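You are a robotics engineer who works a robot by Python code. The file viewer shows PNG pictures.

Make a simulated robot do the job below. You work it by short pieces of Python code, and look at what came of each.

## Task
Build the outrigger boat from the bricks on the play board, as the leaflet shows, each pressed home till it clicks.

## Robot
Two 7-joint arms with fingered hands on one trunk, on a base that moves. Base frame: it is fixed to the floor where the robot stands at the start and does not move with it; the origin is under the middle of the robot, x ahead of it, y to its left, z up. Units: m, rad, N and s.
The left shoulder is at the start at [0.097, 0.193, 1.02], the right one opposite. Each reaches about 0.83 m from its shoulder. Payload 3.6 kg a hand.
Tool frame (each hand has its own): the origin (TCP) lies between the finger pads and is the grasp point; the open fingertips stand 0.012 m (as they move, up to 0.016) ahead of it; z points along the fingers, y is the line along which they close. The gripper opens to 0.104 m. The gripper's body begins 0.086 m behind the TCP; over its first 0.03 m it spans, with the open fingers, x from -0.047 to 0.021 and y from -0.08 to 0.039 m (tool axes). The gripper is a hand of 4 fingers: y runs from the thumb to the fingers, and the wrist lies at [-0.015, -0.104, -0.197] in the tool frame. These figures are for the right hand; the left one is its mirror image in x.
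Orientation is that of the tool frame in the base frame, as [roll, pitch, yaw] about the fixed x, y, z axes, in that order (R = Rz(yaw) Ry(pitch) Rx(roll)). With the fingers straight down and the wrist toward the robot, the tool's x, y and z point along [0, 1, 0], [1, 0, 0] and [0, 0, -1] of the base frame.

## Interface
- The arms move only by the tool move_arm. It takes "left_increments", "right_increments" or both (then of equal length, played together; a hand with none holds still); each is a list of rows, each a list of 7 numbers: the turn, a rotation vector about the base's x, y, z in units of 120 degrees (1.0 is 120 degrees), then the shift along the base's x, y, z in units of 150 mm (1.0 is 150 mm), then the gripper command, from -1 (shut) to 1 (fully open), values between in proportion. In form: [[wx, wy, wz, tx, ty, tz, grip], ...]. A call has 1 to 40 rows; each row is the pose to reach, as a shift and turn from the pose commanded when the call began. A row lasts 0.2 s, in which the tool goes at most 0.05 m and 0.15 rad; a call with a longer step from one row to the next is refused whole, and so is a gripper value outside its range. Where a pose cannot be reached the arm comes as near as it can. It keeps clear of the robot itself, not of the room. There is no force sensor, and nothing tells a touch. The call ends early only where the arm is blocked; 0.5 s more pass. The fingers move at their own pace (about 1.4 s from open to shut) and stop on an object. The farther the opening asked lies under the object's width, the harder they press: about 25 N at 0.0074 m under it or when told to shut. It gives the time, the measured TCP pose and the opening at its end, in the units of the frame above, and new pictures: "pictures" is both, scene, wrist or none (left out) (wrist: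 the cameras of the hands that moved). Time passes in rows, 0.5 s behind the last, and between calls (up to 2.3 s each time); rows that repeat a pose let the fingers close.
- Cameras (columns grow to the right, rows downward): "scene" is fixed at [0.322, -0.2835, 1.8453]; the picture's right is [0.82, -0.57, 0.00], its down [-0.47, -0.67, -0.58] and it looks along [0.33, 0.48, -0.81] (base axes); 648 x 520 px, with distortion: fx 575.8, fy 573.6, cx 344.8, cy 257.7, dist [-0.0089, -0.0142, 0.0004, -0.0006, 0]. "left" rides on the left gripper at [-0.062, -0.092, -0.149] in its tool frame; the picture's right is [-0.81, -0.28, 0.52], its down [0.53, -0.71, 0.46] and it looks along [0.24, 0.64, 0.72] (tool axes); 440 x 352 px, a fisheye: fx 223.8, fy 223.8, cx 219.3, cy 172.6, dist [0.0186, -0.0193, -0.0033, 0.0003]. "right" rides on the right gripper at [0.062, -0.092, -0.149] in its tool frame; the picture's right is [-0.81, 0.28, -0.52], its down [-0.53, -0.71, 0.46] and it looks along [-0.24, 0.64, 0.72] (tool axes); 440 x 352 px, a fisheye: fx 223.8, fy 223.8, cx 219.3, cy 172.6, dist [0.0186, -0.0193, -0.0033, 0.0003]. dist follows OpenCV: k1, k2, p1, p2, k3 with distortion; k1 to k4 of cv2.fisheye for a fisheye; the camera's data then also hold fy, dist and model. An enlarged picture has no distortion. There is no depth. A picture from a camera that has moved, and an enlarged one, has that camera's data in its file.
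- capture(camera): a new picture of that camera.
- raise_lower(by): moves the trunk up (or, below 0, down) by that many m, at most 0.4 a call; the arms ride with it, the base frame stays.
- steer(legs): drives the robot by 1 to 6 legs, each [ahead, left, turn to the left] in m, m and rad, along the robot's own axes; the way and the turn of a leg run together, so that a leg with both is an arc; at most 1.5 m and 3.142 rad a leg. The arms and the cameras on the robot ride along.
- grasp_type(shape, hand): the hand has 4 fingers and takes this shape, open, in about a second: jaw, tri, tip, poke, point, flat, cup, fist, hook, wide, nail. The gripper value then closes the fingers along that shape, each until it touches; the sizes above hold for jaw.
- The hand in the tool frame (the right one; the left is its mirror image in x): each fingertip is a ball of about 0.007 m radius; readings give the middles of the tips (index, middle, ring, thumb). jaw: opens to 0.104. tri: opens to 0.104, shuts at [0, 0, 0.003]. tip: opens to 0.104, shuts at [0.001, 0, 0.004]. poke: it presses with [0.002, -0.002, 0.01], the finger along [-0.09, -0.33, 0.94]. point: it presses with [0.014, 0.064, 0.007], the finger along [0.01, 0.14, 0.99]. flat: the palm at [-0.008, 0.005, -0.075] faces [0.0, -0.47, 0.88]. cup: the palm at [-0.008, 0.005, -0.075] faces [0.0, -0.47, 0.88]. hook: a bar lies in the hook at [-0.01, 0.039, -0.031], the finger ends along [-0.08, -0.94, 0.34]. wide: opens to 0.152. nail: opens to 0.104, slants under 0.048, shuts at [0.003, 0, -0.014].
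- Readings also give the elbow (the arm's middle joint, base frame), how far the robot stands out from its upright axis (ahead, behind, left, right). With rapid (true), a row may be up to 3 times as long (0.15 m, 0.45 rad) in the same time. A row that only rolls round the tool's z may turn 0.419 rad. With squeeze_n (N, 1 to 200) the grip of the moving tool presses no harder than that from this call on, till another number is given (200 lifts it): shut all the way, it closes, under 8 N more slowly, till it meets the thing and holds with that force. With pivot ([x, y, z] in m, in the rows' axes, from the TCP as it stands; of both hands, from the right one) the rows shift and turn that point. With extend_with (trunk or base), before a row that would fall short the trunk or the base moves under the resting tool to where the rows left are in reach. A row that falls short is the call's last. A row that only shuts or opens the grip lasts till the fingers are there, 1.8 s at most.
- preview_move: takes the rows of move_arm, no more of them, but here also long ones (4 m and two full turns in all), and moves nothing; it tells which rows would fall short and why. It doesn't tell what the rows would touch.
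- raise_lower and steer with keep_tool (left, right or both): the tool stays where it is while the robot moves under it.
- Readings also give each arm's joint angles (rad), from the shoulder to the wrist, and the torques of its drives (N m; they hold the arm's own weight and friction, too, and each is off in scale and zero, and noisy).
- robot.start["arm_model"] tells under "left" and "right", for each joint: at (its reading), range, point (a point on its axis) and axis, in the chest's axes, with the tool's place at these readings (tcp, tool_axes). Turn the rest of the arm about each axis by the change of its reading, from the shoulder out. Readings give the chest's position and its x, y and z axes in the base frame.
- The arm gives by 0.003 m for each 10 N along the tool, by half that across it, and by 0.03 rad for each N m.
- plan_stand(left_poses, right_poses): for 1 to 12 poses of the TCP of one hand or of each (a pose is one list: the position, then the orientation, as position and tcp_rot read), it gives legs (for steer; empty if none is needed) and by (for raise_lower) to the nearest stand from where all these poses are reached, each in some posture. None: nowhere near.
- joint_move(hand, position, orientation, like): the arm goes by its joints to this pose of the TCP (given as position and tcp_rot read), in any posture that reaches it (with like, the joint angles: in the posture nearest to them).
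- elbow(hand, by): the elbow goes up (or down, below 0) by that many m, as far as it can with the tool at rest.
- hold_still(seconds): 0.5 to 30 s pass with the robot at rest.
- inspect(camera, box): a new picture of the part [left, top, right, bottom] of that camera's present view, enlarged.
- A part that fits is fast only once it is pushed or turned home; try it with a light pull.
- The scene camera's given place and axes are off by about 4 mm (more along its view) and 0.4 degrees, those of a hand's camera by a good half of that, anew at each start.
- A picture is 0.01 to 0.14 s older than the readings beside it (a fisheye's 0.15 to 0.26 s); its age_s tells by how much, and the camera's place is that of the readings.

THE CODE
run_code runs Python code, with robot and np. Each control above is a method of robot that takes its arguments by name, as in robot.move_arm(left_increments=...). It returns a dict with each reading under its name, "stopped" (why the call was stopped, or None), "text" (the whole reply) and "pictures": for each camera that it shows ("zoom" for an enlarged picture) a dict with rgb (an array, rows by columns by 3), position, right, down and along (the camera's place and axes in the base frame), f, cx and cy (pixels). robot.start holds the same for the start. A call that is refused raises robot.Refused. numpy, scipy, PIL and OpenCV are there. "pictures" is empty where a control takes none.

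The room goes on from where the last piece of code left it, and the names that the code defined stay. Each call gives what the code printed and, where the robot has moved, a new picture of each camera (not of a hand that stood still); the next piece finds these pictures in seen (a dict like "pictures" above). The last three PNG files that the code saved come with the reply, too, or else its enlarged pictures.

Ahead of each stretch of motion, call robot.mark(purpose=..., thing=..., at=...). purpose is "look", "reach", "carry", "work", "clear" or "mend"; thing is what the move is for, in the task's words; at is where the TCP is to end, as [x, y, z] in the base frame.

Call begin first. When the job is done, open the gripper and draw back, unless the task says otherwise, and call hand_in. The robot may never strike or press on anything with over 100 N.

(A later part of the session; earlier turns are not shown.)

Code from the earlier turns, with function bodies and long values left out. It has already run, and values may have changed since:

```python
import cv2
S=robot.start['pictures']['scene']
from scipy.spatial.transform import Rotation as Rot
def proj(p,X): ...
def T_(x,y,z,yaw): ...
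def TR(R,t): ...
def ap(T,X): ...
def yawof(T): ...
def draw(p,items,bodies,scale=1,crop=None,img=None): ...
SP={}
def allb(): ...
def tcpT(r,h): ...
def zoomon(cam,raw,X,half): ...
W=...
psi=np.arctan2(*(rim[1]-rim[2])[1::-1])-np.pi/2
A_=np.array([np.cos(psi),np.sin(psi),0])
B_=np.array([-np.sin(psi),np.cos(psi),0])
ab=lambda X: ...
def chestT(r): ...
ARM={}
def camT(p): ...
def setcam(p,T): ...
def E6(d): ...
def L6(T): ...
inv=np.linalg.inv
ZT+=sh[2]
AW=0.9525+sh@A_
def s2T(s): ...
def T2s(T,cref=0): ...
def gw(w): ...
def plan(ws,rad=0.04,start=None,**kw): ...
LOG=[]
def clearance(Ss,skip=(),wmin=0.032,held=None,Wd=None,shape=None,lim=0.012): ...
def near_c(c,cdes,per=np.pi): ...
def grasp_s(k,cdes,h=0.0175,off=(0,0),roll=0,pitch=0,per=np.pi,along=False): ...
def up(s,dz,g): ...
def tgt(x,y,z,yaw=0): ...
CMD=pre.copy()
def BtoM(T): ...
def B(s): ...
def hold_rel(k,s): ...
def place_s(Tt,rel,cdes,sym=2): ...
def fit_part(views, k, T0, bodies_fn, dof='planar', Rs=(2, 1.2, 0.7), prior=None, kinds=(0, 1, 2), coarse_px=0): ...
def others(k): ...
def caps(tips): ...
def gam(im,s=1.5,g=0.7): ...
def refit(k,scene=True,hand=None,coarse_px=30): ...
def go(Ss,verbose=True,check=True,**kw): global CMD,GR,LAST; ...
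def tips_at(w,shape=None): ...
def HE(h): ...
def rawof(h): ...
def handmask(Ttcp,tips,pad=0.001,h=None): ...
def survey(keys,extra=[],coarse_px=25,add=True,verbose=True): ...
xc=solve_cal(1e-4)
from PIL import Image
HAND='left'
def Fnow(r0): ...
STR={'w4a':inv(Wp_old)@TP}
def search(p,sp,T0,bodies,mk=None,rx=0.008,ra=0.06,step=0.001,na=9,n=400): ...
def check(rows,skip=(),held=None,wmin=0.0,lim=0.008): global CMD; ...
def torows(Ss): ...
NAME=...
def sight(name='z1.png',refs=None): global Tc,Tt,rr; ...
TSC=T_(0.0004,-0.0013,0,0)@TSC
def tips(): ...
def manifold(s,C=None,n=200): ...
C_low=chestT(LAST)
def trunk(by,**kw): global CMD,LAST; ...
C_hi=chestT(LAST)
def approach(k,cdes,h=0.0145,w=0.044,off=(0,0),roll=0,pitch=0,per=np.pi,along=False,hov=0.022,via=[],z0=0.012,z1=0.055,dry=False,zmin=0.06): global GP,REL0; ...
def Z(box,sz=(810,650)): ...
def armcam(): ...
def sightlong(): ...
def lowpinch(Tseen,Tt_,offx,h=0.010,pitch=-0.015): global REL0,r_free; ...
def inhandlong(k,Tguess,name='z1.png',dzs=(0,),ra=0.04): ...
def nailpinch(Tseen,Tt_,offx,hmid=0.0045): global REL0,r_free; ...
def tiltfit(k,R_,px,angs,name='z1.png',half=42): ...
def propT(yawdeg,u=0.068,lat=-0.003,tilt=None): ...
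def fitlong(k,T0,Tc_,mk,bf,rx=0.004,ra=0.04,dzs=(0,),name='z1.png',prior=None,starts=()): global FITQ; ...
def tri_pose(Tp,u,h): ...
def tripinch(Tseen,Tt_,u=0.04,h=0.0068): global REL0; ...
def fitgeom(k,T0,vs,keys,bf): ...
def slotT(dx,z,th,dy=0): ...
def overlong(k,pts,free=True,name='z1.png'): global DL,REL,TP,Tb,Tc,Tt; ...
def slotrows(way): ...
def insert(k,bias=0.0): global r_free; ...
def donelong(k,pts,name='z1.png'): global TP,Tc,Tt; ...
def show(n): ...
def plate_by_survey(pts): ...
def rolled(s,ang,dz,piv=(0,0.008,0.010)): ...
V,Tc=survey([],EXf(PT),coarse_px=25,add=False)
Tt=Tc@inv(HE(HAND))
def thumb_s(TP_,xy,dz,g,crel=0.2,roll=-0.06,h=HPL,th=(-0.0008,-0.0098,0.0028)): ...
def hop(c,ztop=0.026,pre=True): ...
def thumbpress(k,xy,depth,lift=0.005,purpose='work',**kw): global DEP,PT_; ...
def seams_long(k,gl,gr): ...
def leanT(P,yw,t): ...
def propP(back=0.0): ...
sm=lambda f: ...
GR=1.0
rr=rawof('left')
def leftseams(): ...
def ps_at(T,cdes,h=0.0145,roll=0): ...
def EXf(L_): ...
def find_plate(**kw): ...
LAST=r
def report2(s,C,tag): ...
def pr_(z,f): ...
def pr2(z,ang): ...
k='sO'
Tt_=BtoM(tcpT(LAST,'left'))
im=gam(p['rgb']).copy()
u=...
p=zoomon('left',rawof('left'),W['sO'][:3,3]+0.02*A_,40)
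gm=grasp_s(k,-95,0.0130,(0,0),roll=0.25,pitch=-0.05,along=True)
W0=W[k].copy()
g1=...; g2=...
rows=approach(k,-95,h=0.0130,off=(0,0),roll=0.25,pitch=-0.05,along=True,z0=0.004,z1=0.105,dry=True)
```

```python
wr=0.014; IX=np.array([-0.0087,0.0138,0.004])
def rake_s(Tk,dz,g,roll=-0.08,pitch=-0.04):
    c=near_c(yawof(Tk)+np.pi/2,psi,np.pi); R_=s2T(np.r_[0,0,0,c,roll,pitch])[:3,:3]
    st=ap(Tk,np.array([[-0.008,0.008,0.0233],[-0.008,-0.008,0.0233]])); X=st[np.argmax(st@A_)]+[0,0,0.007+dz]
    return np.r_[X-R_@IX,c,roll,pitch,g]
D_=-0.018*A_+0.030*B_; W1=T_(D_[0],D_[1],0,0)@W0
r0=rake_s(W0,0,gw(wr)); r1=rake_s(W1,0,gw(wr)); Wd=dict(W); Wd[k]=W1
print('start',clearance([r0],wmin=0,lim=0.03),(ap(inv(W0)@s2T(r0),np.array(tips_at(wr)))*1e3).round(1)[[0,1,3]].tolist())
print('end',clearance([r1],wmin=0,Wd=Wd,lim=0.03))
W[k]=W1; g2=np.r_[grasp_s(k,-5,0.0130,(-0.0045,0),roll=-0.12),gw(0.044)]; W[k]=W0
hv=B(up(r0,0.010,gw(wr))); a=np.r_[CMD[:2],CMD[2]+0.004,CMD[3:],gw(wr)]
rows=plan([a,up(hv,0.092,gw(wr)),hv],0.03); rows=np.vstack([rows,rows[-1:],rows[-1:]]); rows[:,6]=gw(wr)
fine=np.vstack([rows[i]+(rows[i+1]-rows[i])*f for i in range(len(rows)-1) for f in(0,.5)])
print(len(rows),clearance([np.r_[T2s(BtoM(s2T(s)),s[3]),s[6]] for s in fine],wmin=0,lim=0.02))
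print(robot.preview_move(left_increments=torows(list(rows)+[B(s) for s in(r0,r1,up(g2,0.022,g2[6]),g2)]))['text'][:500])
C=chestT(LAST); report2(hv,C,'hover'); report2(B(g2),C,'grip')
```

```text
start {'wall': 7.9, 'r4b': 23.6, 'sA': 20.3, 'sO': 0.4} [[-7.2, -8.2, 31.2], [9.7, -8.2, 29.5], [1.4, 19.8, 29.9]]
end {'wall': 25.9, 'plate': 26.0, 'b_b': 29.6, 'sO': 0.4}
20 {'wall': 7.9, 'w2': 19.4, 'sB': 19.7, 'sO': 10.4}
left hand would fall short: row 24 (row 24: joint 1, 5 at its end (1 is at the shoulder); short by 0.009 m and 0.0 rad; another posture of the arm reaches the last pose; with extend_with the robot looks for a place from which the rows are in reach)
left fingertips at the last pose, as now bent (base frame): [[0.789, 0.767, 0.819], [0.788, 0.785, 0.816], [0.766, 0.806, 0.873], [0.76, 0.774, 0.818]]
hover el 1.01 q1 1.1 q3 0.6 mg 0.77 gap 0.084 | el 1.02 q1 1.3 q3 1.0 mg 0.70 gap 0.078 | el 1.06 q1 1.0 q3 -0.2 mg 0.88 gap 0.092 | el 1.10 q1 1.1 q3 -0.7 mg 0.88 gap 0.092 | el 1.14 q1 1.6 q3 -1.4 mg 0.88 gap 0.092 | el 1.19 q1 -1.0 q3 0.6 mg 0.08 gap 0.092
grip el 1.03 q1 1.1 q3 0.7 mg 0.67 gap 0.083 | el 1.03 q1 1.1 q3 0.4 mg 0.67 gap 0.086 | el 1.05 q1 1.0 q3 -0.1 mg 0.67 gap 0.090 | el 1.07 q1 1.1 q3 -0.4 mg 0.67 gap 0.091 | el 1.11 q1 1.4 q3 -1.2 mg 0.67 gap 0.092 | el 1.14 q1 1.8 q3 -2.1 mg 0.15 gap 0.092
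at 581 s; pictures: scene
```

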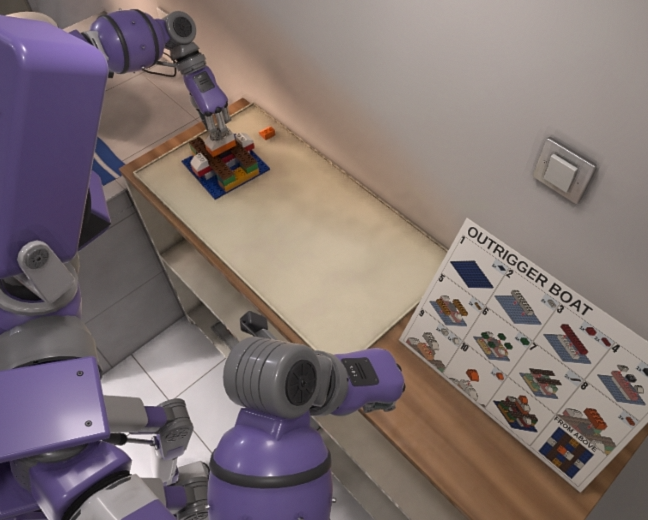

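```python
np.set_printoptions(suppress=True,linewidth=200,precision=4)
for n in ['W0','W1','r0','r1','g2','hv','D_','wr','IX','TH','HB','PT','AW','psi','ZT','A_','B_','DL','CMD','GR','GP','KW']:
    print(n, globals().get(n))
print(W['sO']); print(STR.keys() if hasattr(STR,'keys') else STR)
p=robot.capture(camera='scene'); 
from PIL import Image
Image.fromarray(p['pictures']['scene']['rgb']).save('a.png')
p=robot.capture(camera='left'); Image.fromarray(p['pictures']['left']['rgb']).resize((880,704)).save('b.png')
```

```text
W0 [[-0.0571 -0.9984 -0.      0.7988]
 [ 0.9984 -0.0571 -0.      0.7521]
 [ 0.     -0.      1.      0.8085]
 [ 0.      0.      0.      1.    ]]
W1 [[-0.0571 -0.9984 -0.      0.7765]
 [ 0.9984 -0.0571 -0.      0.779 ]
 [ 0.     -0.      1.      0.8085]
 [ 0.      0.      0.      1.    ]]
r0 [ 0.7928  0.7527  0.8415  0.0571 -0.08   -0.04   -0.7308]
r1 [ 0.7705  0.7797  0.8415  0.0571 -0.08   -0.04   -0.7308]
g2 [ 0.7767  0.7746  0.8215  0.0571 -0.12    0.     -0.1538]
hv [ 0.791   0.7537  0.8511  0.0584 -0.0799 -0.0402 -0.7308]
D_ [-0.0223  0.027   0.    ]
wr 0.014
IX [-0.0087  0.0138  0.004 ]
TH (-0.0005, -0.0148, 0.0028)
HB 0.0192
PT ((-4, 3), (-4, -3), ('b_a', 0.055), ('b_a', -0.055), ('b_b', 0.055), 'sC')
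AW 0.9525975409419207
psi 0.151011063461981
ZT 0.8084868074253978
A_ [0.9886 0.1504 0.    ]
B_ [-0.1504  0.9886  0.    ]
DL [[ 1.     -0.0001 -0.0015  0.0001]
 [ 0.0001  1.      0.0003  0.002 ]
 [ 0.0015 -0.0003  1.      0.0004]
 [ 0.      0.      0.      1.    ]]
CMD [ 0.6391  0.7023  0.9409 -1.5046  0.0012  0.0054]
GR -0.7307692307692307
GP {'k': 'sO', 'cdes': -95, 'h': 0.013, 'off': (0, 0), 'roll': 0.25, 'pitch': -0.05, 'per': 3.141592653589793, 'along': True, 'w': 0.044}
KW {'crel': -1.5707963267948966, 'roll': 0.0, 'h': 0.0192}
[[-0.0571 -0.9984 -0.      0.7988]
 [ 0.9984 -0.0571 -0.      0.7521]
 [ 0.     -0.      1.      0.8085]
 [ 0.      0.      0.      1.    ]]
dict_keys(['w4a', 'w4b', 'r4a', 'r2', 'r4b', 'sA', 'k2', 'sC', 'y6b', 'y6a', 'g_b', 'g_c', 'g_a', 'g_d', 'b_b', 'b_a', 'o4', 'w2', 'sB'])
at 581 s; pictures: a.png, b.png
```

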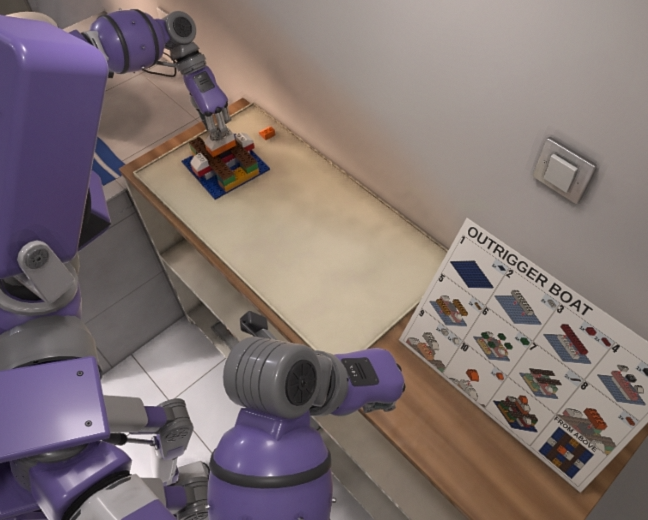

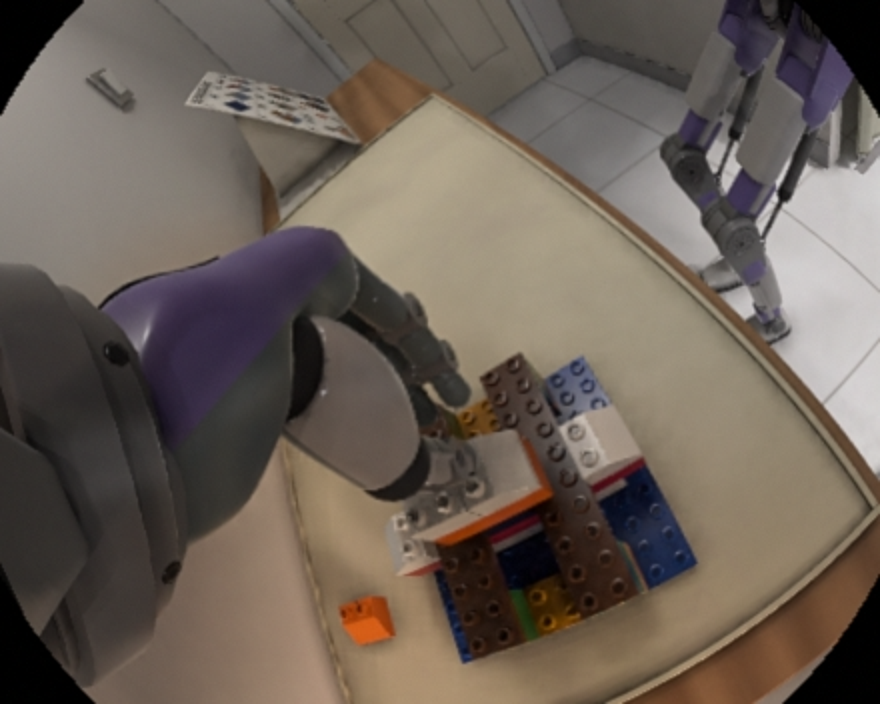

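```python
p=robot.inspect(camera='scene',box=[420,335,520,415]); Image.fromarray(p['pictures']['zoom']['rgb']).save('a.png')
p=robot.inspect(camera='scene',box=[480,380,620,492]); Image.fromarray(p['pictures']['zoom']['rgb']).save('b.png')
p=robot.inspect(camera='scene',box=[170,100,295,200]); Image.fromarray(p['pictures']['zoom']['rgb']).save('c.png')
```

```text
at 581 s; pictures: a.png, b.png, c.png
```

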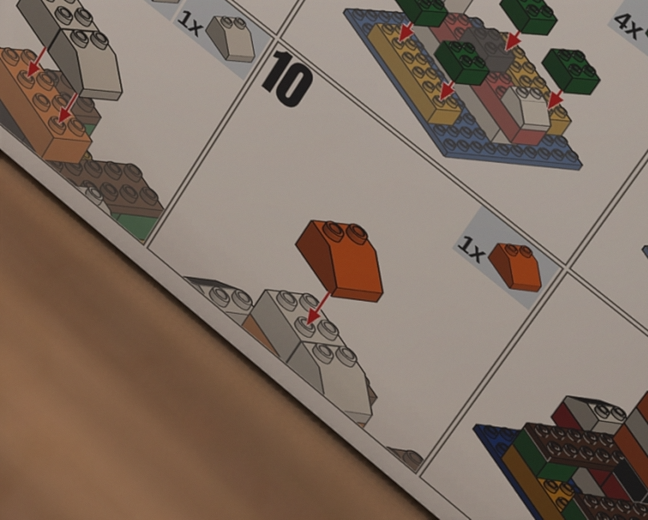

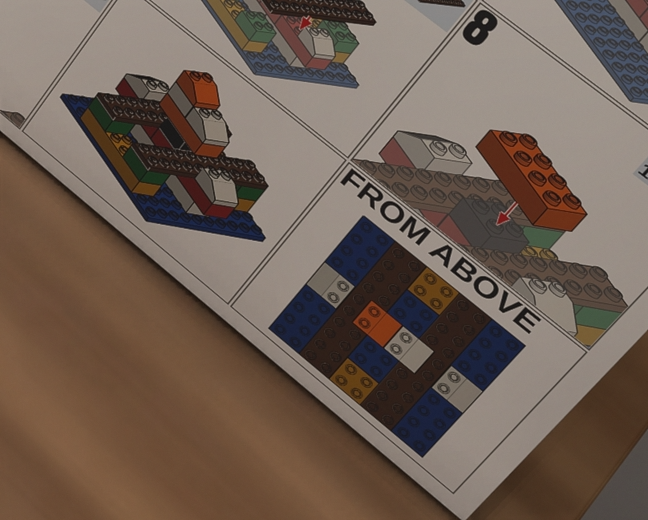

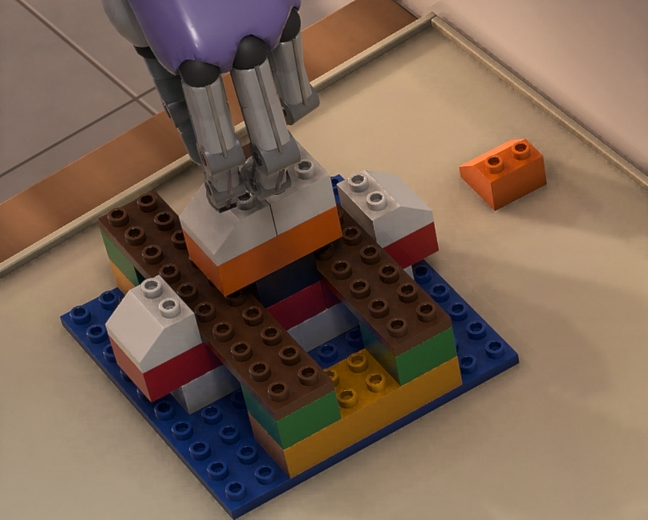

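```python
C=chestT(LAST)
Ttar=tgt(1,0,5,np.pi)
W['sO']=W1.copy(); gm=grasp_s('sO',-5,0.013,(-0.0045,0),-0.12,0); R_=hold_rel('sO',gm); W['sO']=W0.copy()
sP,_=place_s(Ttar,R_,85,1); print(sP,np.degrees(sP[3]-psi))
def rep3(s,C,tag):
    Q,mg,el,cg=manifold(s,C,n=400); ok=(Q[:,5]<0)&(Q[:,4]>0)&(mg>0.0); o=np.where(ok)[0]; o=o[np.argsort(Q[o,2])]
    print(tag)
    for i in (o[np.linspace(0,len(o)-1,9).astype(int)] if len(o) else []): print('   el %.2f'%el[i,2],Q[i].round(2),'mg %.2f gap %.3f'%(mg[i],cg[i]))
for s,tag in ((np.r_[CMD],'now'),(B(hv),'hv'),(B(g2),'g2'),(B(up(sP,0.012,-1)),'place')):
    rep3(s[:6],C,tag)
print(ARM['left']['lo'],ARM['left']['hi'])
```

```text
[ 0.6761  0.7162  0.9237  1.6367 -0.12    0.    ] 85.12109616545123
now
   el 1.21 [ 2.62  1.4  -2.5   1.1   2.47 -1.42 -1.82] mg 0.06 gap 0.066
   el 1.17 [ 1.64  1.45 -1.29  1.1   2.22 -1.53 -1.71] mg 0.48 gap 0.057
   el 1.14 [ 1.05  1.38 -0.51  1.1   2.03 -1.63 -1.65] mg 0.37 gap 0.050
   el 1.12 [ 0.91  1.29 -0.22  1.1   1.88 -1.72 -1.61] mg 0.28 gap 0.043
   el 1.11 [ 0.89  1.26 -0.14  1.1   1.82 -1.76 -1.6 ] mg 0.25 gap 0.041
   el 1.25 [-0.27  1.93  0.04  1.1   2.85 -1.32 -2.02] mg 0.01 gap 0.076
   el 1.24 [-0.29  1.86  0.19  1.1   2.71 -1.35 -1.94] mg 0.16 gap 0.072
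   el 1.23 [-0.33  1.82  0.3   1.1   2.62 -1.37 -1.9 ] mg 0.24 gap 0.070
   el 1.18 [-1.1   1.69  1.37  1.1   2.3  -1.49 -1.74] mg 0.05 gap 0.060
hv
   el 1.18 [ 2.17  1.17 -2.5   0.92  2.7  -0.37 -0.59] mg 0.06 gap 0.092
   el 1.14 [ 1.64  1.27 -1.58  0.92  1.97 -0.53 -0.25] mg 0.89 gap 0.092
   el 1.11 [ 1.26  1.23 -0.95  0.92  1.65 -0.67 -0.19] mg 0.89 gap 0.092
   el 1.09 [ 1.06  1.14 -0.53  0.92  1.43 -0.78 -0.19] mg 0.89 gap 0.092
   el 1.06 [ 0.98  1.05 -0.25  0.92  1.24 -0.89 -0.23] mg 0.89 gap 0.092
   el 1.03 [ 0.96  0.89  0.12  0.92  0.96 -1.05 -0.33] mg 0.89 gap 0.090
   el 1.01 [ 1.09  0.64  0.6   0.92  0.49 -1.24 -0.56] mg 0.77 gap 0.084
   el 1.01 [ 1.21  0.53  0.85  0.92  0.23 -1.29 -0.72] mg 0.71 gap 0.080
   el 1.02 [ 1.31  0.46  1.04  0.92  0.03 -1.31 -0.85] mg 0.70 gap 0.077
g2
   el 1.15 [ 1.85  1.16 -2.18  0.7   2.77 -0.53 -0.74] mg 0.09 gap 0.092
   el 1.12 [ 1.48  1.19 -1.41  0.7   2.16 -0.63 -0.51] mg 0.67 gap 0.092
   el 1.09 [ 1.22  1.14 -0.84  0.7   1.78 -0.74 -0.44] mg 0.67 gap 0.091
   el 1.08 [ 1.1   1.08 -0.51  0.7   1.55 -0.83 -0.43] mg 0.67 gap 0.091
   el 1.07 [ 1.07  1.04 -0.35  0.7   1.43 -0.87 -0.43] mg 0.67 gap 0.091
   el 1.06 [ 1.04  0.99 -0.2   0.7   1.3  -0.92 -0.45] mg 0.67 gap 0.090
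   el 1.03 [ 1.06  0.81  0.31  0.7   0.84 -1.09 -0.56] mg 0.67 gap 0.087
   el 1.03 [ 1.16  0.68  0.68  0.7   0.47 -1.19 -0.7 ] mg 0.67 gap 0.083
   el 1.04 [ 1.34  0.56  1.12  0.7   0.01 -1.24 -0.91] mg 0.67 gap 0.079
place
   el 1.22 [ 2.59  1.34 -2.42  1.73  1.06 -1.57  2.3 ] mg 0.14 gap 0.092
   el 1.18 [ 1.96  1.41 -1.68  1.73  0.94 -1.69  2.22] mg 0.32 gap 0.092
   el 1.14 [ 1.27  1.37 -0.88  1.73  0.82 -1.79  2.13] mg 0.21 gap 0.092
   el 1.09 [ 0.88  1.22 -0.33  1.73  0.62 -1.92  1.98] mg 0.08 gap 0.092
   el 1.07 [ 0.82  1.13 -0.19  1.73  0.51 -1.98  1.89] mg 0.03 gap 0.092
   el 1.32 [-0.2   2.24 -0.05  1.73  1.42 -1.09  2.47] mg 0.32 gap 0.092
   el 1.26 [-0.27  1.95  0.29  1.73  1.2  -1.4   2.38] mg 0.61 gap 0.092
   el 1.23 [-0.45  1.83  0.58  1.73  1.09 -1.53  2.32] mg 0.48 gap 0.092
   el 1.33 [ 2.59  0.12  2.42  1.73  2.85 -0.28  1.71] mg 0.01 gap 0.092
[-1.1519 -0.4014 -2.5656  0.0349 -2.8623 -2.0071 -3.002 ] [2.9671 2.5656 2.5656 2.5133 2.8623 2.0071 3.002 ]
at 581 s; pictures: none, as the robot has not moved
```

```python
print(C_low.round(3)); print(C_hi.round(3))
hs=[(np.round(r['chest position'],3).tolist(),np.round(r['chest axes'][0],3).tolist(),r['trunk travel left (down, up)']) for _,_,r,_ in LOG]
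u=[]
for h_ in hs:
    if not u or abs(u[-1][0][2]-h_[0][2])>0.004: u.append(h_)
for x in u: print(x)
```

```text
[[ 0.784  0.206  0.586  0.22 ]
 [-0.164  0.979 -0.123  0.257]
 [-0.599  0.     0.801  1.034]
 [ 0.     0.     0.     1.   ]]
[[ 0.819  0.206  0.535  0.206]
 [-0.172  0.979 -0.112  0.259]
 [-0.547  0.     0.837  1.102]
 [ 0.     0.     0.     1.   ]]
Traceback (most recent call last):
  File "code295", line 2, in <module>
    hs=[(np.round(r['chest position'],3).tolist(),np.round(r['chest axes'][0],3).tolist(),r['trunk travel left (down, up)']) for _,_,r,_ in LOG]
                                                                                                                                 ^^^^^^^
ValueError: not enough values to unpack (expected 4, got 3)
at 581 s; pictures: none, as the robot has not moved
```

```python
hs=[(np.round(e[2]['chest position'],3).tolist(),np.round(e[2]['chest axes'][0],3).tolist(),e[2]['trunk travel left (down, up)']) for e in LOG]
u=[]
for h_ in hs:
    if not u or abs(u[-1][0][2]-h_[0][2])>0.004: u.append(h_)
for x in u[-6:]: print(x)
def Cn(dz):
    x=L6(inv(C)@C_hi); return C@E6(x*dz/(C_hi[2,3]-C[2,3]))
def rep4(s,C,tag):
    Q,mg,el,cg=manifold(s,C,n=400); ok=(Q[:,5]<0)&(Q[:,4]>0)&(mg>0.0)&(Q[:,1]>1.55); o=np.where(ok)[0]; o=o[np.argsort(Q[o,2])]
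    print(tag)
    for i in (o[np.linspace(0,len(o)-1,5).astype(int)] if len(o) else []): print('   el %.2f'%el[i,2],Q[i].round(2),'mg %.2f gap %.3f'%(mg[i],cg[i]))
for dz in(-0.04,-0.07,-0.1):
    print('TRUNK',dz)
    for s,tag in ((B(hv),'hv'),(B(g2),'g2'),(B(up(sP,0.012,-1)),'place'),(B(up(sP,0.04,-1)),'place+')):
        rep4(s[:6],Cn(dz),tag)
```

```text
([0.205, 0.259, 1.104], [0.821, -0.172, -0.545], [-0.323, 0.213])
([0.207, 0.259, 1.1], [0.819, -0.172, -0.548], [-0.323, 0.213])
([0.206, 0.258, 1.104], [0.82, -0.172, -0.546], [-0.323, 0.213])
([0.195, 0.261, 1.17], [0.858, -0.18, -0.481], [-0.393, 0.143])
([0.197, 0.262, 1.155], [0.849, -0.178, -0.498], [-0.378, 0.158])
([0.188, 0.262, 1.198], [0.877, -0.184, -0.445], [-0.421, 0.115])
TRUNK -0.04
hv
   el 1.19 [-0.58  1.99  0.25  1.05  2.82 -0.36 -0.61] mg 0.04 gap 0.092
   el 1.17 [-0.67  1.9   0.51  1.05  2.43 -0.41 -0.38] mg 0.43 gap 0.092
   el 1.16 [-0.72  1.88  0.6   1.05  2.34 -0.43 -0.33] mg 0.44 gap 0.092
   el 1.15 [-0.84  1.84  0.81  1.05  2.18 -0.48 -0.25] mg 0.32 gap 0.092
   el 1.13 [-1.13  1.8   1.25  1.04  1.95 -0.56 -0.16] mg 0.02 gap 0.092
g2
   el 1.15 [-0.85  1.94  0.53  0.88  2.85 -0.49 -0.72] mg 0.01 gap 0.092
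   el 1.14 [-0.92  1.91  0.69  0.88  2.68 -0.51 -0.63] mg 0.18 gap 0.092
   el 1.14 [-0.98  1.89  0.82  0.88  2.57 -0.52 -0.57] mg 0.17 gap 0.092
   el 1.13 [-1.03  1.88  0.9   0.88  2.5  -0.53 -0.54] mg 0.13 gap 0.092
   el 1.13 [-1.14  1.85  1.09  0.88  2.37 -0.56 -0.48] mg 0.02 gap 0.092
place
   el 1.34 [-0.06  2.5  -0.29  1.77  1.67 -0.87  2.4 ] mg 0.06 gap 0.092
   el 1.23 [-0.03  1.92  0.22  1.77  1.22 -1.49  2.31] mg 0.51 gap 0.092
   el 1.20 [-0.18  1.8   0.48  1.77  1.12 -1.62  2.26] mg 0.39 gap 0.092
   el 1.17 [-0.52  1.72  0.9   1.77  1.03 -1.72  2.21] mg 0.29 gap 0.092
   el 1.14 [-1.14  1.69  1.6   1.77  0.95 -1.8   2.16] mg 0.01 gap 0.092
place+
   el 1.33 [ 0.06  2.37 -0.2   1.77  1.59 -1.08  2.34] mg 0.20 gap 0.092
   el 1.22 [-0.02  1.85  0.35  1.77  1.18 -1.63  2.24] mg 0.38 gap 0.092
   el 1.18 [-0.42  1.72  0.88  1.77  1.05 -1.77  2.17] mg 0.23 gap 0.092
   el 1.16 [-0.73  1.7   1.23  1.77  1.   -1.82  2.14] mg 0.19 gap 0.092
   el 1.15 [-1.15  1.69  1.7   1.77  0.95 -1.87  2.1 ] mg 0.00 gap 0.092
TRUNK -0.07
hv
   el 1.17 [-0.35  1.97  0.14  1.11  2.66 -0.39 -0.48] mg 0.20 gap 0.092
   el 1.15 [-0.46  1.85  0.47  1.11  2.23 -0.48 -0.23] mg 0.63 gap 0.092
   el 1.14 [-0.56  1.81  0.65  1.11  2.1  -0.53 -0.17] mg 0.59 gap 0.092
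   el 1.12 [-0.75  1.77  0.93  1.11  1.96 -0.58 -0.12] mg 0.40 gap 0.092
   el 1.10 [-1.13  1.74  1.42  1.11  1.8  -0.66 -0.08] mg 0.02 gap 0.092
g2
   el 1.14 [-0.61  1.89  0.44  0.97  2.65 -0.51 -0.57] mg 0.21 gap 0.092
   el 1.13 [-0.69  1.85  0.61  0.97  2.48 -0.54 -0.49] mg 0.38 gap 0.092
   el 1.13 [-0.7   1.84  0.64  0.97  2.46 -0.55 -0.47] mg 0.40 gap 0.092
   el 1.12 [-0.78  1.82  0.77  0.97  2.37 -0.57 -0.43] mg 0.37 gap 0.092
   el 1.10 [-1.04  1.78  1.18  0.97  2.15 -0.63 -0.34] mg 0.11 gap 0.092
place
   el 1.33 [ 0.06  2.56 -0.34  1.8   1.75 -0.87  2.32] mg 0.01 gap 0.092
   el 1.18 [ 0.05  1.81  0.36  1.8   1.15 -1.67  2.22] mg 0.34 gap 0.092
   el 1.14 [-0.32  1.71  0.83  1.8   1.05 -1.79  2.16] mg 0.22 gap 0.092
   el 1.13 [-0.72  1.68  1.28  1.8   1.   -1.84  2.13] mg 0.17 gap 0.092
   el 1.12 [-1.11  1.68  1.7   1.8   0.96 -1.87  2.1 ] mg 0.04 gap 0.092
place+
   el 1.33 [ 0.17  2.47 -0.28  1.79  1.7  -1.03  2.27] mg 0.10 gap 0.092
   el 1.21 [ 0.2   1.9   0.22  1.79  1.24 -1.64  2.21] mg 0.36 gap 0.092
   el 1.16 [-0.12  1.74  0.68  1.79  1.1  -1.82  2.13] mg 0.19 gap 0.092
   el 1.14 [-0.47  1.7   1.08  1.79  1.03 -1.88  2.1 ] mg 0.13 gap 0.092
   el 1.12 [-1.1   1.69  1.78  1.79  0.96 -1.95  2.05] mg 0.05 gap 0.092
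TRUNK -0.1
hv
   el 1.17 [-0.14  2.03 -0.06  1.16  2.78 -0.41 -0.53] mg 0.08 gap 0.092
   el 1.14 [-0.19  1.86  0.28  1.16  2.2  -0.52 -0.19] mg 0.66 gap 0.092
   el 1.13 [-0.24  1.82  0.38  1.16  2.11 -0.56 -0.15] mg 0.74 gap 0.092
   el 1.10 [-0.54  1.73  0.85  1.16  1.87 -0.66 -0.07] mg 0.61 gap 0.092
   el 1.08 [-1.07  1.7   1.51  1.16  1.72 -0.75 -0.03] mg 0.08 gap 0.092
g2
   el 1.13 [-0.33  1.88  0.26  1.04  2.58 -0.54 -0.5 ] mg 0.29 gap 0.092
   el 1.11 [-0.41  1.82  0.46  1.04  2.37 -0.59 -0.39] mg 0.49 gap 0.092
   el 1.10 [-0.53  1.78  0.67  1.04  2.22 -0.63 -0.33] mg 0.62 gap 0.092
   el 1.09 [-0.8   1.73  1.05  1.04  2.06 -0.69 -0.26] mg 0.35 gap 0.092
   el 1.07 [-1.14  1.72  1.49  1.04  1.93 -0.74 -0.23] mg 0.01 gap 0.092
place
   el 1.30 [ 0.23  2.48 -0.3   1.81  1.7  -1.02  2.27] mg 0.09 gap 0.092
   el 1.17 [ 0.28  1.88  0.2   1.81  1.23 -1.67  2.2 ] mg 0.34 gap 0.092
   el 1.13 [ 0.    1.73  0.61  1.81  1.1  -1.83  2.13] mg 0.18 gap 0.092
   el 1.11 [-0.31  1.69  0.97  1.81  1.04 -1.88  2.1 ] mg 0.13 gap 0.092
   el 1.09 [-1.15  1.67  1.88  1.81  0.96 -1.96  2.05] mg 0.00 gap 0.092
place+
   el 1.32 [ 0.27  2.53 -0.32  1.79  1.79 -1.03  2.19] mg 0.03 gap 0.092
   el 1.21 [ 0.37  2.01  0.08  1.79  1.35 -1.6   2.19] mg 0.41 gap 0.092
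   el 1.14 [ 0.13  1.77  0.53  1.79  1.15 -1.85  2.1 ] mg 0.16 gap 0.092
   el 1.11 [-0.37  1.69  1.12  1.79  1.04 -1.95  2.05] mg 0.05 gap 0.092
   el 1.10 [-0.87  1.68  1.67  1.79  0.98 -2.01  2.01] mg 0.00 gap 0.092
at 581 s; pictures: none, as the robot has not moved
```

```python
k='sO'; W[k]=W0.copy()
GP=dict(k=k,cdes=-5,h=0.013,off=(-0.0045,0),roll=-0.12,pitch=0,per=np.pi,along=False,w=0.044)
hvB=B(rake_s(W0,0.022,gw(wr))); hvB[:3]-=0.010*A_
a=up(CMD,0.014,gw(wr)); e=up(hvB,0.05,gw(wr)); m=np.r_[CMD[:2]+(e[:2]-CMD[:2])*0.7,a[2],CMD[3:6]+(e[3:6]-CMD[3:6])*0.85,gw(wr)]
rows=plan([a,m,e],0.03); rows=np.vstack([rows,rows[-1:]])
print(check(rows,lim=0.03)); print(np.c_[rows[:,:2]@np.c_[A_[:2],B_[:2]],rows[:,2]-ZT,np.degrees(rows[:,3]-psi)].round(3))
print(clearance([np.r_[T2s(BtoM(s2T(s)),s[3]),s[6]] for s in [up(hvB,z,gw(wr)) for z in(0,.02,.04)]],wmin=0,lim=0.04))
```

```text
(18, {'wall': 17.9, 'w2': 29.1, 'sB': 24.5}, 'every row is in reach')
[[  0.738   0.598   0.141 -94.821]
 [  0.742   0.599   0.146 -91.712]
 [  0.749   0.6     0.146 -86.757]
 [  0.758   0.602   0.146 -80.031]
 [  0.768   0.604   0.146 -72.33 ]
 [  0.779   0.606   0.146 -64.628]
 [  0.789   0.608   0.146 -56.925]
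 [  0.8     0.61    0.146 -49.222]
 [  0.81    0.612   0.146 -41.52 ]
 [  0.821   0.614   0.146 -33.817]
 [  0.83    0.616   0.146 -26.559]
 [  0.84    0.618   0.145 -20.359]
 [  0.853   0.62    0.135 -15.223]
 [  0.866   0.622   0.123 -11.15 ]
 [  0.876   0.624   0.113  -8.141]
 [  0.882   0.626   0.107  -6.195]
 [  0.885   0.626   0.105  -5.305]
 [  0.885   0.626   0.105  -5.305]]
{'wall': 17.9, 'r4b': 27.5, 'sA': 19.5, 'sO': 22.5}
at 581 s; pictures: scene
```

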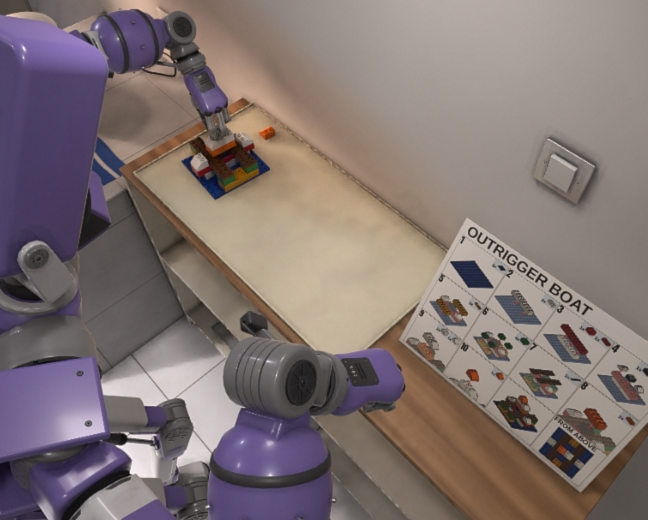

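```python
robot.mark(purpose='reach',thing=NAME[k],at=[float(v) for v in B(r0)[:3]])
go(rows[:-1]); trunk(-0.05); print(LAST['left_joint angles'],LAST['left_elbow'],tips())
g=sight()
```

```text
n 17 err [ 0.7  0.5  0.8  1.8 -2.1  4.6] w 0.0138 stop None q [-0.68, 1.83, 0.66, 1.11, 2.12, -0.51, -0.17] el z 1.2073
left tool moved [ -1.2  -0.8 -49.3] right [ -0.5   0.7 -50. ] None took 1.2
err [-0.5 -0.3  1.5 -0.2 -0.1  0.6]
[-0.583, 1.794, 0.642, 1.147, 2.059, -0.508, -0.143] [0.4006, 0.7223, 1.1571] [[-8.3, 13.3, 4.3], [8.8, 14.1, 3.8], [-0.3, -15.0, 2.6]]
sO seen vs model [  3.2  -0.7  -1.1   8.2 -19.4   9.9] med 0.29 91
grasp vs plan [ 0.5  3.3 -1.1  9.9 -0.  -0. ]
at 586 s; pictures: scene, right, left, z1.png
```

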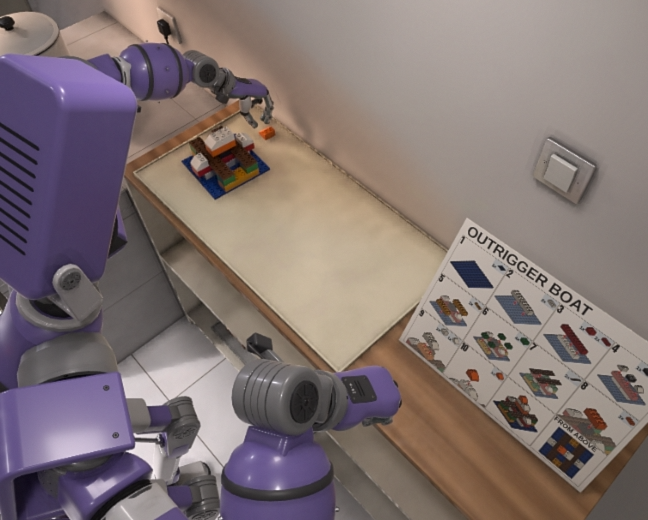

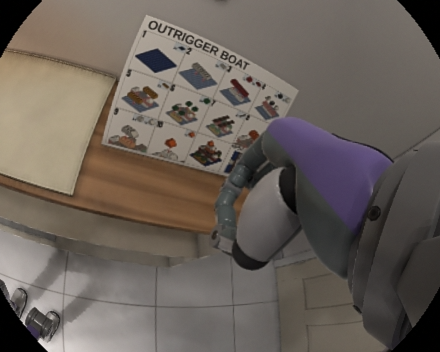

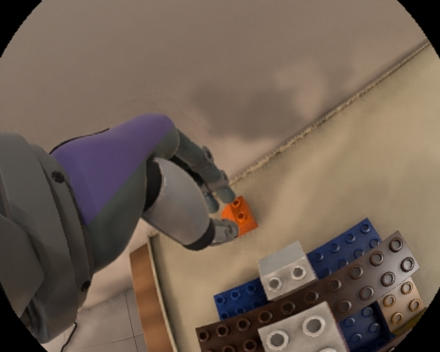

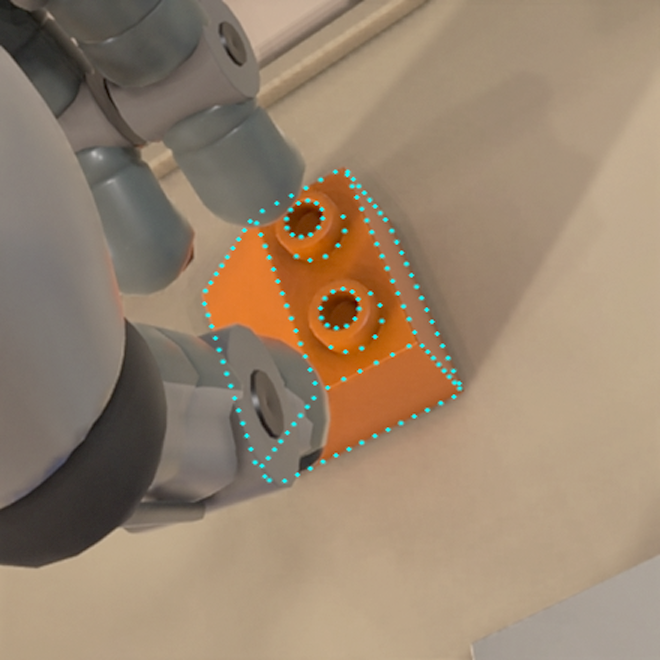

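```python
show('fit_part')
def sight2(k,name='z1.png',rx=0.005,ra=0.06,na=7):
    global Tc,Tt,rr
    rr=rawof(HAND); Tc=BtoM(camT(rr)@E6(xc[7:13])); Tt=Tc@inv(HE(HAND)); mk=handmask(Tt,LAST[HAND+'_fingertips'],0.002)
    vs=[(setcam(zoomon(HAND,rr,ap(W[k],[0,0,.01]),45),Tc),mk)]
    T0,sc_,d_=search(vs[0][0],SP[k],W[k],allb(),mk,rx=rx,ra=ra,step=0.0007,na=na)
    out=[]
    for pz in (0.004,0.0003):
        T,sd,r_=fit_part(vs,k,T0,lambda T:[(SP[j],W[j]) for j in W if j!=k]+[(SP[k],T)],dof='free',Rs=(2,1.5,1,.7),prior=[.004,.004,pz,.001,.001,.08])
        print(k,'seen vs model',(L6(inv(W[k])@T)*1e3).round(1),'med %.2f'%np.median(abs(r_)),(abs(r_)<.5).sum(),len(r_)); out.append(T)
    Image.fromarray(gam(np.hstack([draw(vs[0][0],[(SP[k],T)],others(k)(T),1) for T in out]))).save(name)
    return out
Ts=sight2(k)
V,Tc2=survey([],EXf([(4,-4),(4,3),'sA','w2']),coarse_px=25,add=False)
```

```text
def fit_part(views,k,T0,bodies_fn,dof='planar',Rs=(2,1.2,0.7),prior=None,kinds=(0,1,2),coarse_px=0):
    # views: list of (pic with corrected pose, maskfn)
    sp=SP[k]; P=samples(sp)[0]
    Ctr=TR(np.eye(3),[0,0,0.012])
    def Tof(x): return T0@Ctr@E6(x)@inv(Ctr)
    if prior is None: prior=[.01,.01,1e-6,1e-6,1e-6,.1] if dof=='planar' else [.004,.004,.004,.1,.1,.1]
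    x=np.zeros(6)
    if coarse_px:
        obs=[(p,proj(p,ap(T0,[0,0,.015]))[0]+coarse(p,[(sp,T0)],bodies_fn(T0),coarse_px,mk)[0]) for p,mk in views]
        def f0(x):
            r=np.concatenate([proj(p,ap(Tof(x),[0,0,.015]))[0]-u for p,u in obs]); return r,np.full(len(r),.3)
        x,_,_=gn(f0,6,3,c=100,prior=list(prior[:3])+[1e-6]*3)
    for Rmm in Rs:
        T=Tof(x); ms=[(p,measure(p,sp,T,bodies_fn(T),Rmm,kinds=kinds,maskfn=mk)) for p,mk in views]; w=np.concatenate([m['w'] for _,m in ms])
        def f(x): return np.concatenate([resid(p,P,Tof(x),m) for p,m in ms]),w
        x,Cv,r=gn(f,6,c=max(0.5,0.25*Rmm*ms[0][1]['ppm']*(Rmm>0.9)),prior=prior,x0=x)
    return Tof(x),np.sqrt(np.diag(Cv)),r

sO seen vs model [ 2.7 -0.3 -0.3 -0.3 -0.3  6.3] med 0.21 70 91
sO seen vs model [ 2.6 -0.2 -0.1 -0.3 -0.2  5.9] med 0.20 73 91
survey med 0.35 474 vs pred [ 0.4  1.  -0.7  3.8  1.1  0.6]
at 586 s; pictures: z1.png
```

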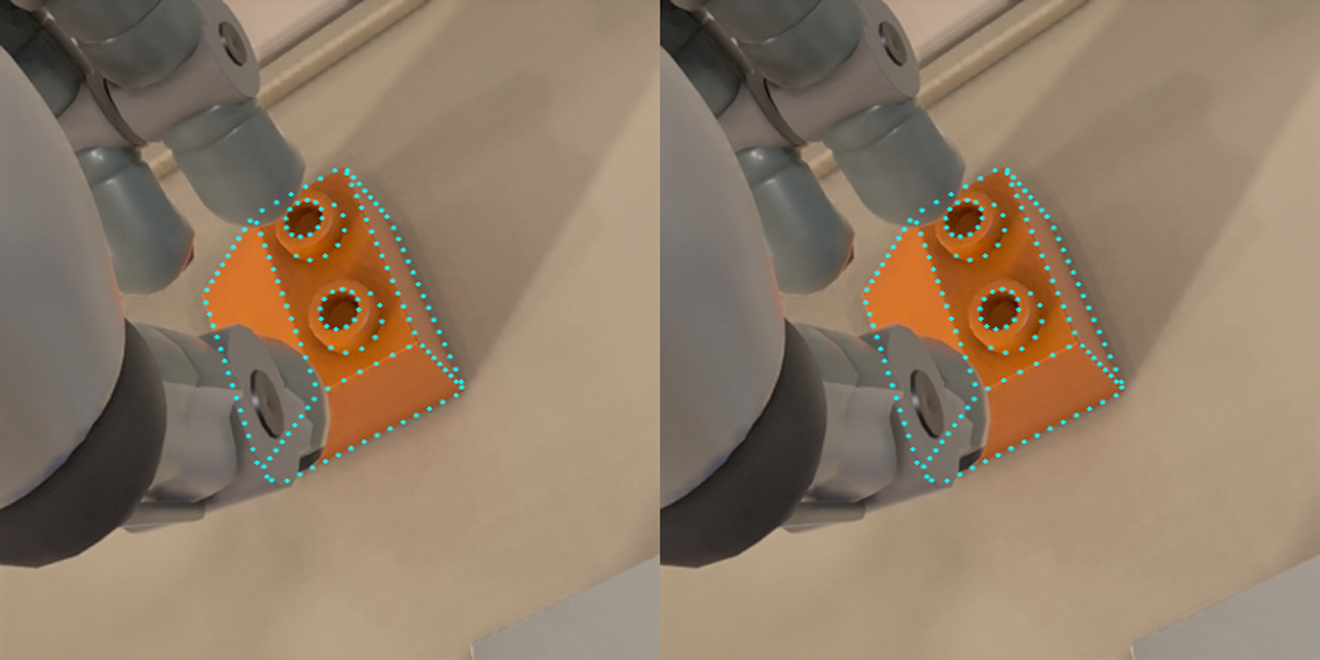

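```python
T=Ts[1]; W0=TR(Rot.from_euler('z',yawof(T)).as_matrix(),np.r_[T[:2,3],ZT]); W[k]=W0.copy()
RS=lambda dz,T=W0: B(rake_s(T,dz,gw(wr)))
rows=list(plan([RS(0.012),RS(0.003)],0.008,acc=0.004,v1=0.003))+[RS(0.0005),RS(-0.0015),RS(-0.002),RS(-0.002)]
print(check(np.array(rows),skip=[k],lim=0.02))
r_free=LAST
robot.mark(purpose='reach',thing=NAME[k],at=[float(v) for v in rows[-1][:3]])
go(rows); print('F',Fnow(r_free),tips())
Ts=sight2(k)
print('tips in brick',(ap(inv(W0)@Tt,np.array(LAST['left_fingertips']))*1e3).round(1))
```

```text
(8, {'wall': 7.5, 'sA': 19.0}, 'every row is in reach')
n 8 err [ 1.9  0.6  1.6  1.9 -2.1 -2.4] w 0.0139 stop None q [-0.76, 1.86, 0.72, 1.04, 2.24, -0.46, -0.28] el z 1.1484
F [ 1.8 -0.5  3.6] [[-7.6, 12.6, 4.0], [8.8, 14.1, 3.8], [-0.3, -15.0, 2.6]]
sO seen vs model [-1.7  0.5 -0.1 -0.1 -0.5 -0.3] med 0.26 50 77
sO seen vs model [-1.7  0.5 -0.  -0.1 -0.5 -0.2] med 0.26 51 77
tips in brick [[-7.2 -6.6 31.1]
 [ 9.1 -8.1 29.9]
 [30.  14.6 86.6]
 [-0.  21.  30.7]]
at 587 s; pictures: scene, left, z1.png
```

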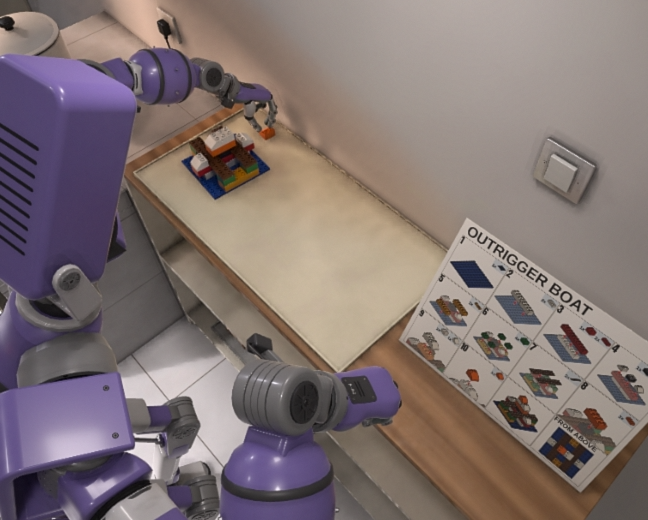

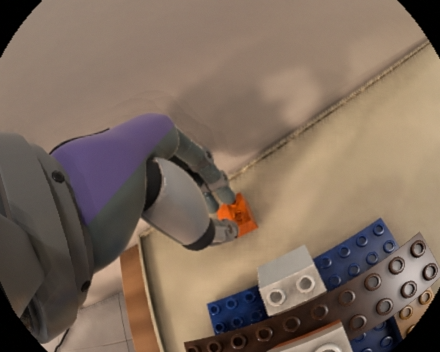

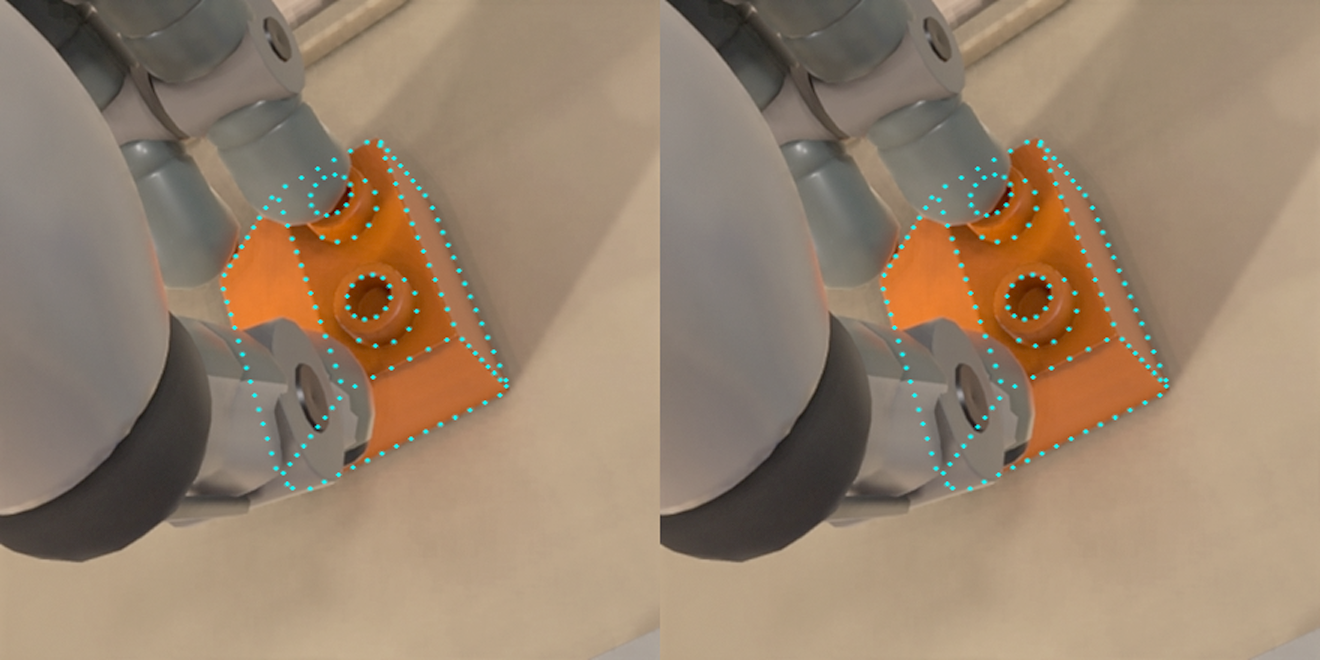

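```python
T=Ts[1]; W0=TR(Rot.from_euler('z',yawof(T)).as_matrix(),np.r_[T[:2,3],ZT]); W[k]=W0.copy()
e=np.r_[CMD[:3]+D_*1.03,CMD[3:],GR]
rows=list(plan([e],acc=0.002,acc1=0.002,v0=0.002,v1=0.0015))+[e,e]
print(check(np.array(rows),skip=[k],lim=0.02))
robot.mark(purpose='work',thing=NAME[k],at=[float(v) for v in e[:3]])
go(rows); print('F',Fnow(r_free),tips())
W[k]=T_(D_[0],D_[1],0,0)@W0
Ts=sight2(k,rx=0.008,ra=0.25,na=15)
print('tips in brick',(ap(inv(Ts[1])@Tt,np.array(LAST['left_fingertips']))*1e3).round(1), ab(Ts[1][:3,3]),np.degrees(yawof(Ts[1])-psi))
```

```text
(9, {'wall': 9.0}, 'every row is in reach')
n 9 err [-1.1  0.4 -0.1  0.9 -2.1  2.6] w 0.0143 stop None q [-0.76, 1.78, 0.75, 1.04, 2.26, -0.5, -0.38] el z 1.1396
F [ 0.9 -0.7  0.5] [[-9.0, 14.7, 3.9], [8.8, 14.1, 3.8], [-0.3, -15.0, 2.6]]
sO seen vs model [  4.5  -9.1   0.4   0.   -0.  202.7] med 0.78 9 22
sO seen vs model [  4.7  -9.2   0.    0.   -0.  214.1] med 0.62 8 24
tips in brick [[-8.7  3.7 29.5]
 [ 8.7  0.5 28.1]
 [33.7 18.1 84.9]
 [ 6.  30.9 29. ]] [[0.8941 0.6582]] 97.20904314301283
at 589 s; pictures: scene, left, z1.png
```

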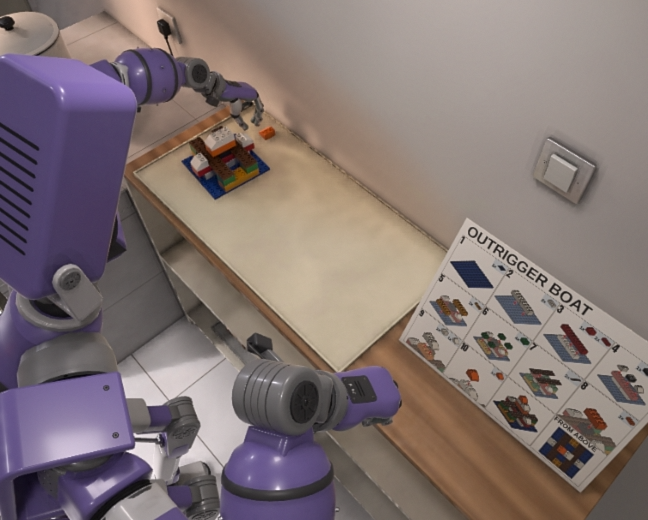

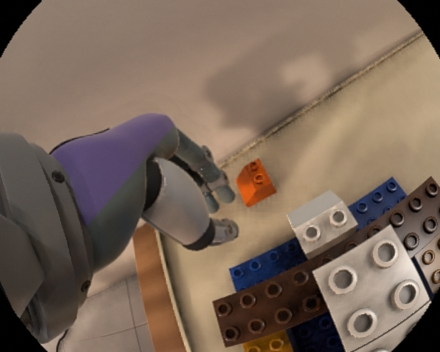

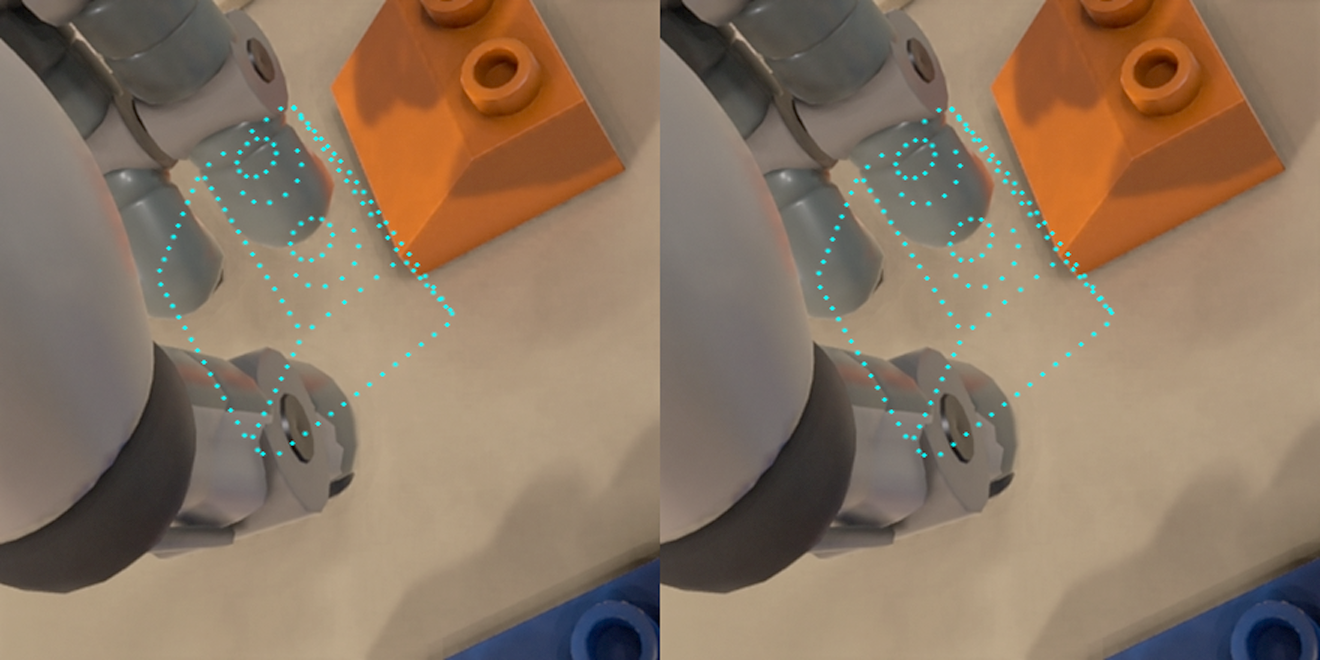

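```python
W[k]=W0.copy(); Ts=sight2(k,rx=0.005,ra=0.12,na=9)
print(ab(Ts[1][:3,3]),np.degrees(yawof(Ts[1])-psi))
V,Tc2=survey([],EXf([(4,-4),(4,3),'sA','w2']),coarse_px=25,add=False)
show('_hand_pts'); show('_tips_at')
```

```text
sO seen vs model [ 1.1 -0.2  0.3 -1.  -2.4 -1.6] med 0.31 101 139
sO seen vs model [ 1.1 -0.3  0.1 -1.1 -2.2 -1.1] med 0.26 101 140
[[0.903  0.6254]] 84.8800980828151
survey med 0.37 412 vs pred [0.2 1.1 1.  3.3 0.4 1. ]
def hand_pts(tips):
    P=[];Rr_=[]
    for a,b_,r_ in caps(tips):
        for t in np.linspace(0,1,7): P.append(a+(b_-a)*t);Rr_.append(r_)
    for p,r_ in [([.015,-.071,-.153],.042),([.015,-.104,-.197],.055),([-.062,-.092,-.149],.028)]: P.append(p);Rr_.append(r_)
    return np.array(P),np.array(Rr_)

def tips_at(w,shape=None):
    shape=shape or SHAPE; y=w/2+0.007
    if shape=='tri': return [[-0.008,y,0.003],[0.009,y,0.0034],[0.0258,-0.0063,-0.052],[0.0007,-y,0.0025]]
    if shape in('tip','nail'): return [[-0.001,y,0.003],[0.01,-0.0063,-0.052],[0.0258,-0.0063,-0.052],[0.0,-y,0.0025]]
at 589 s; pictures: z1.png
```

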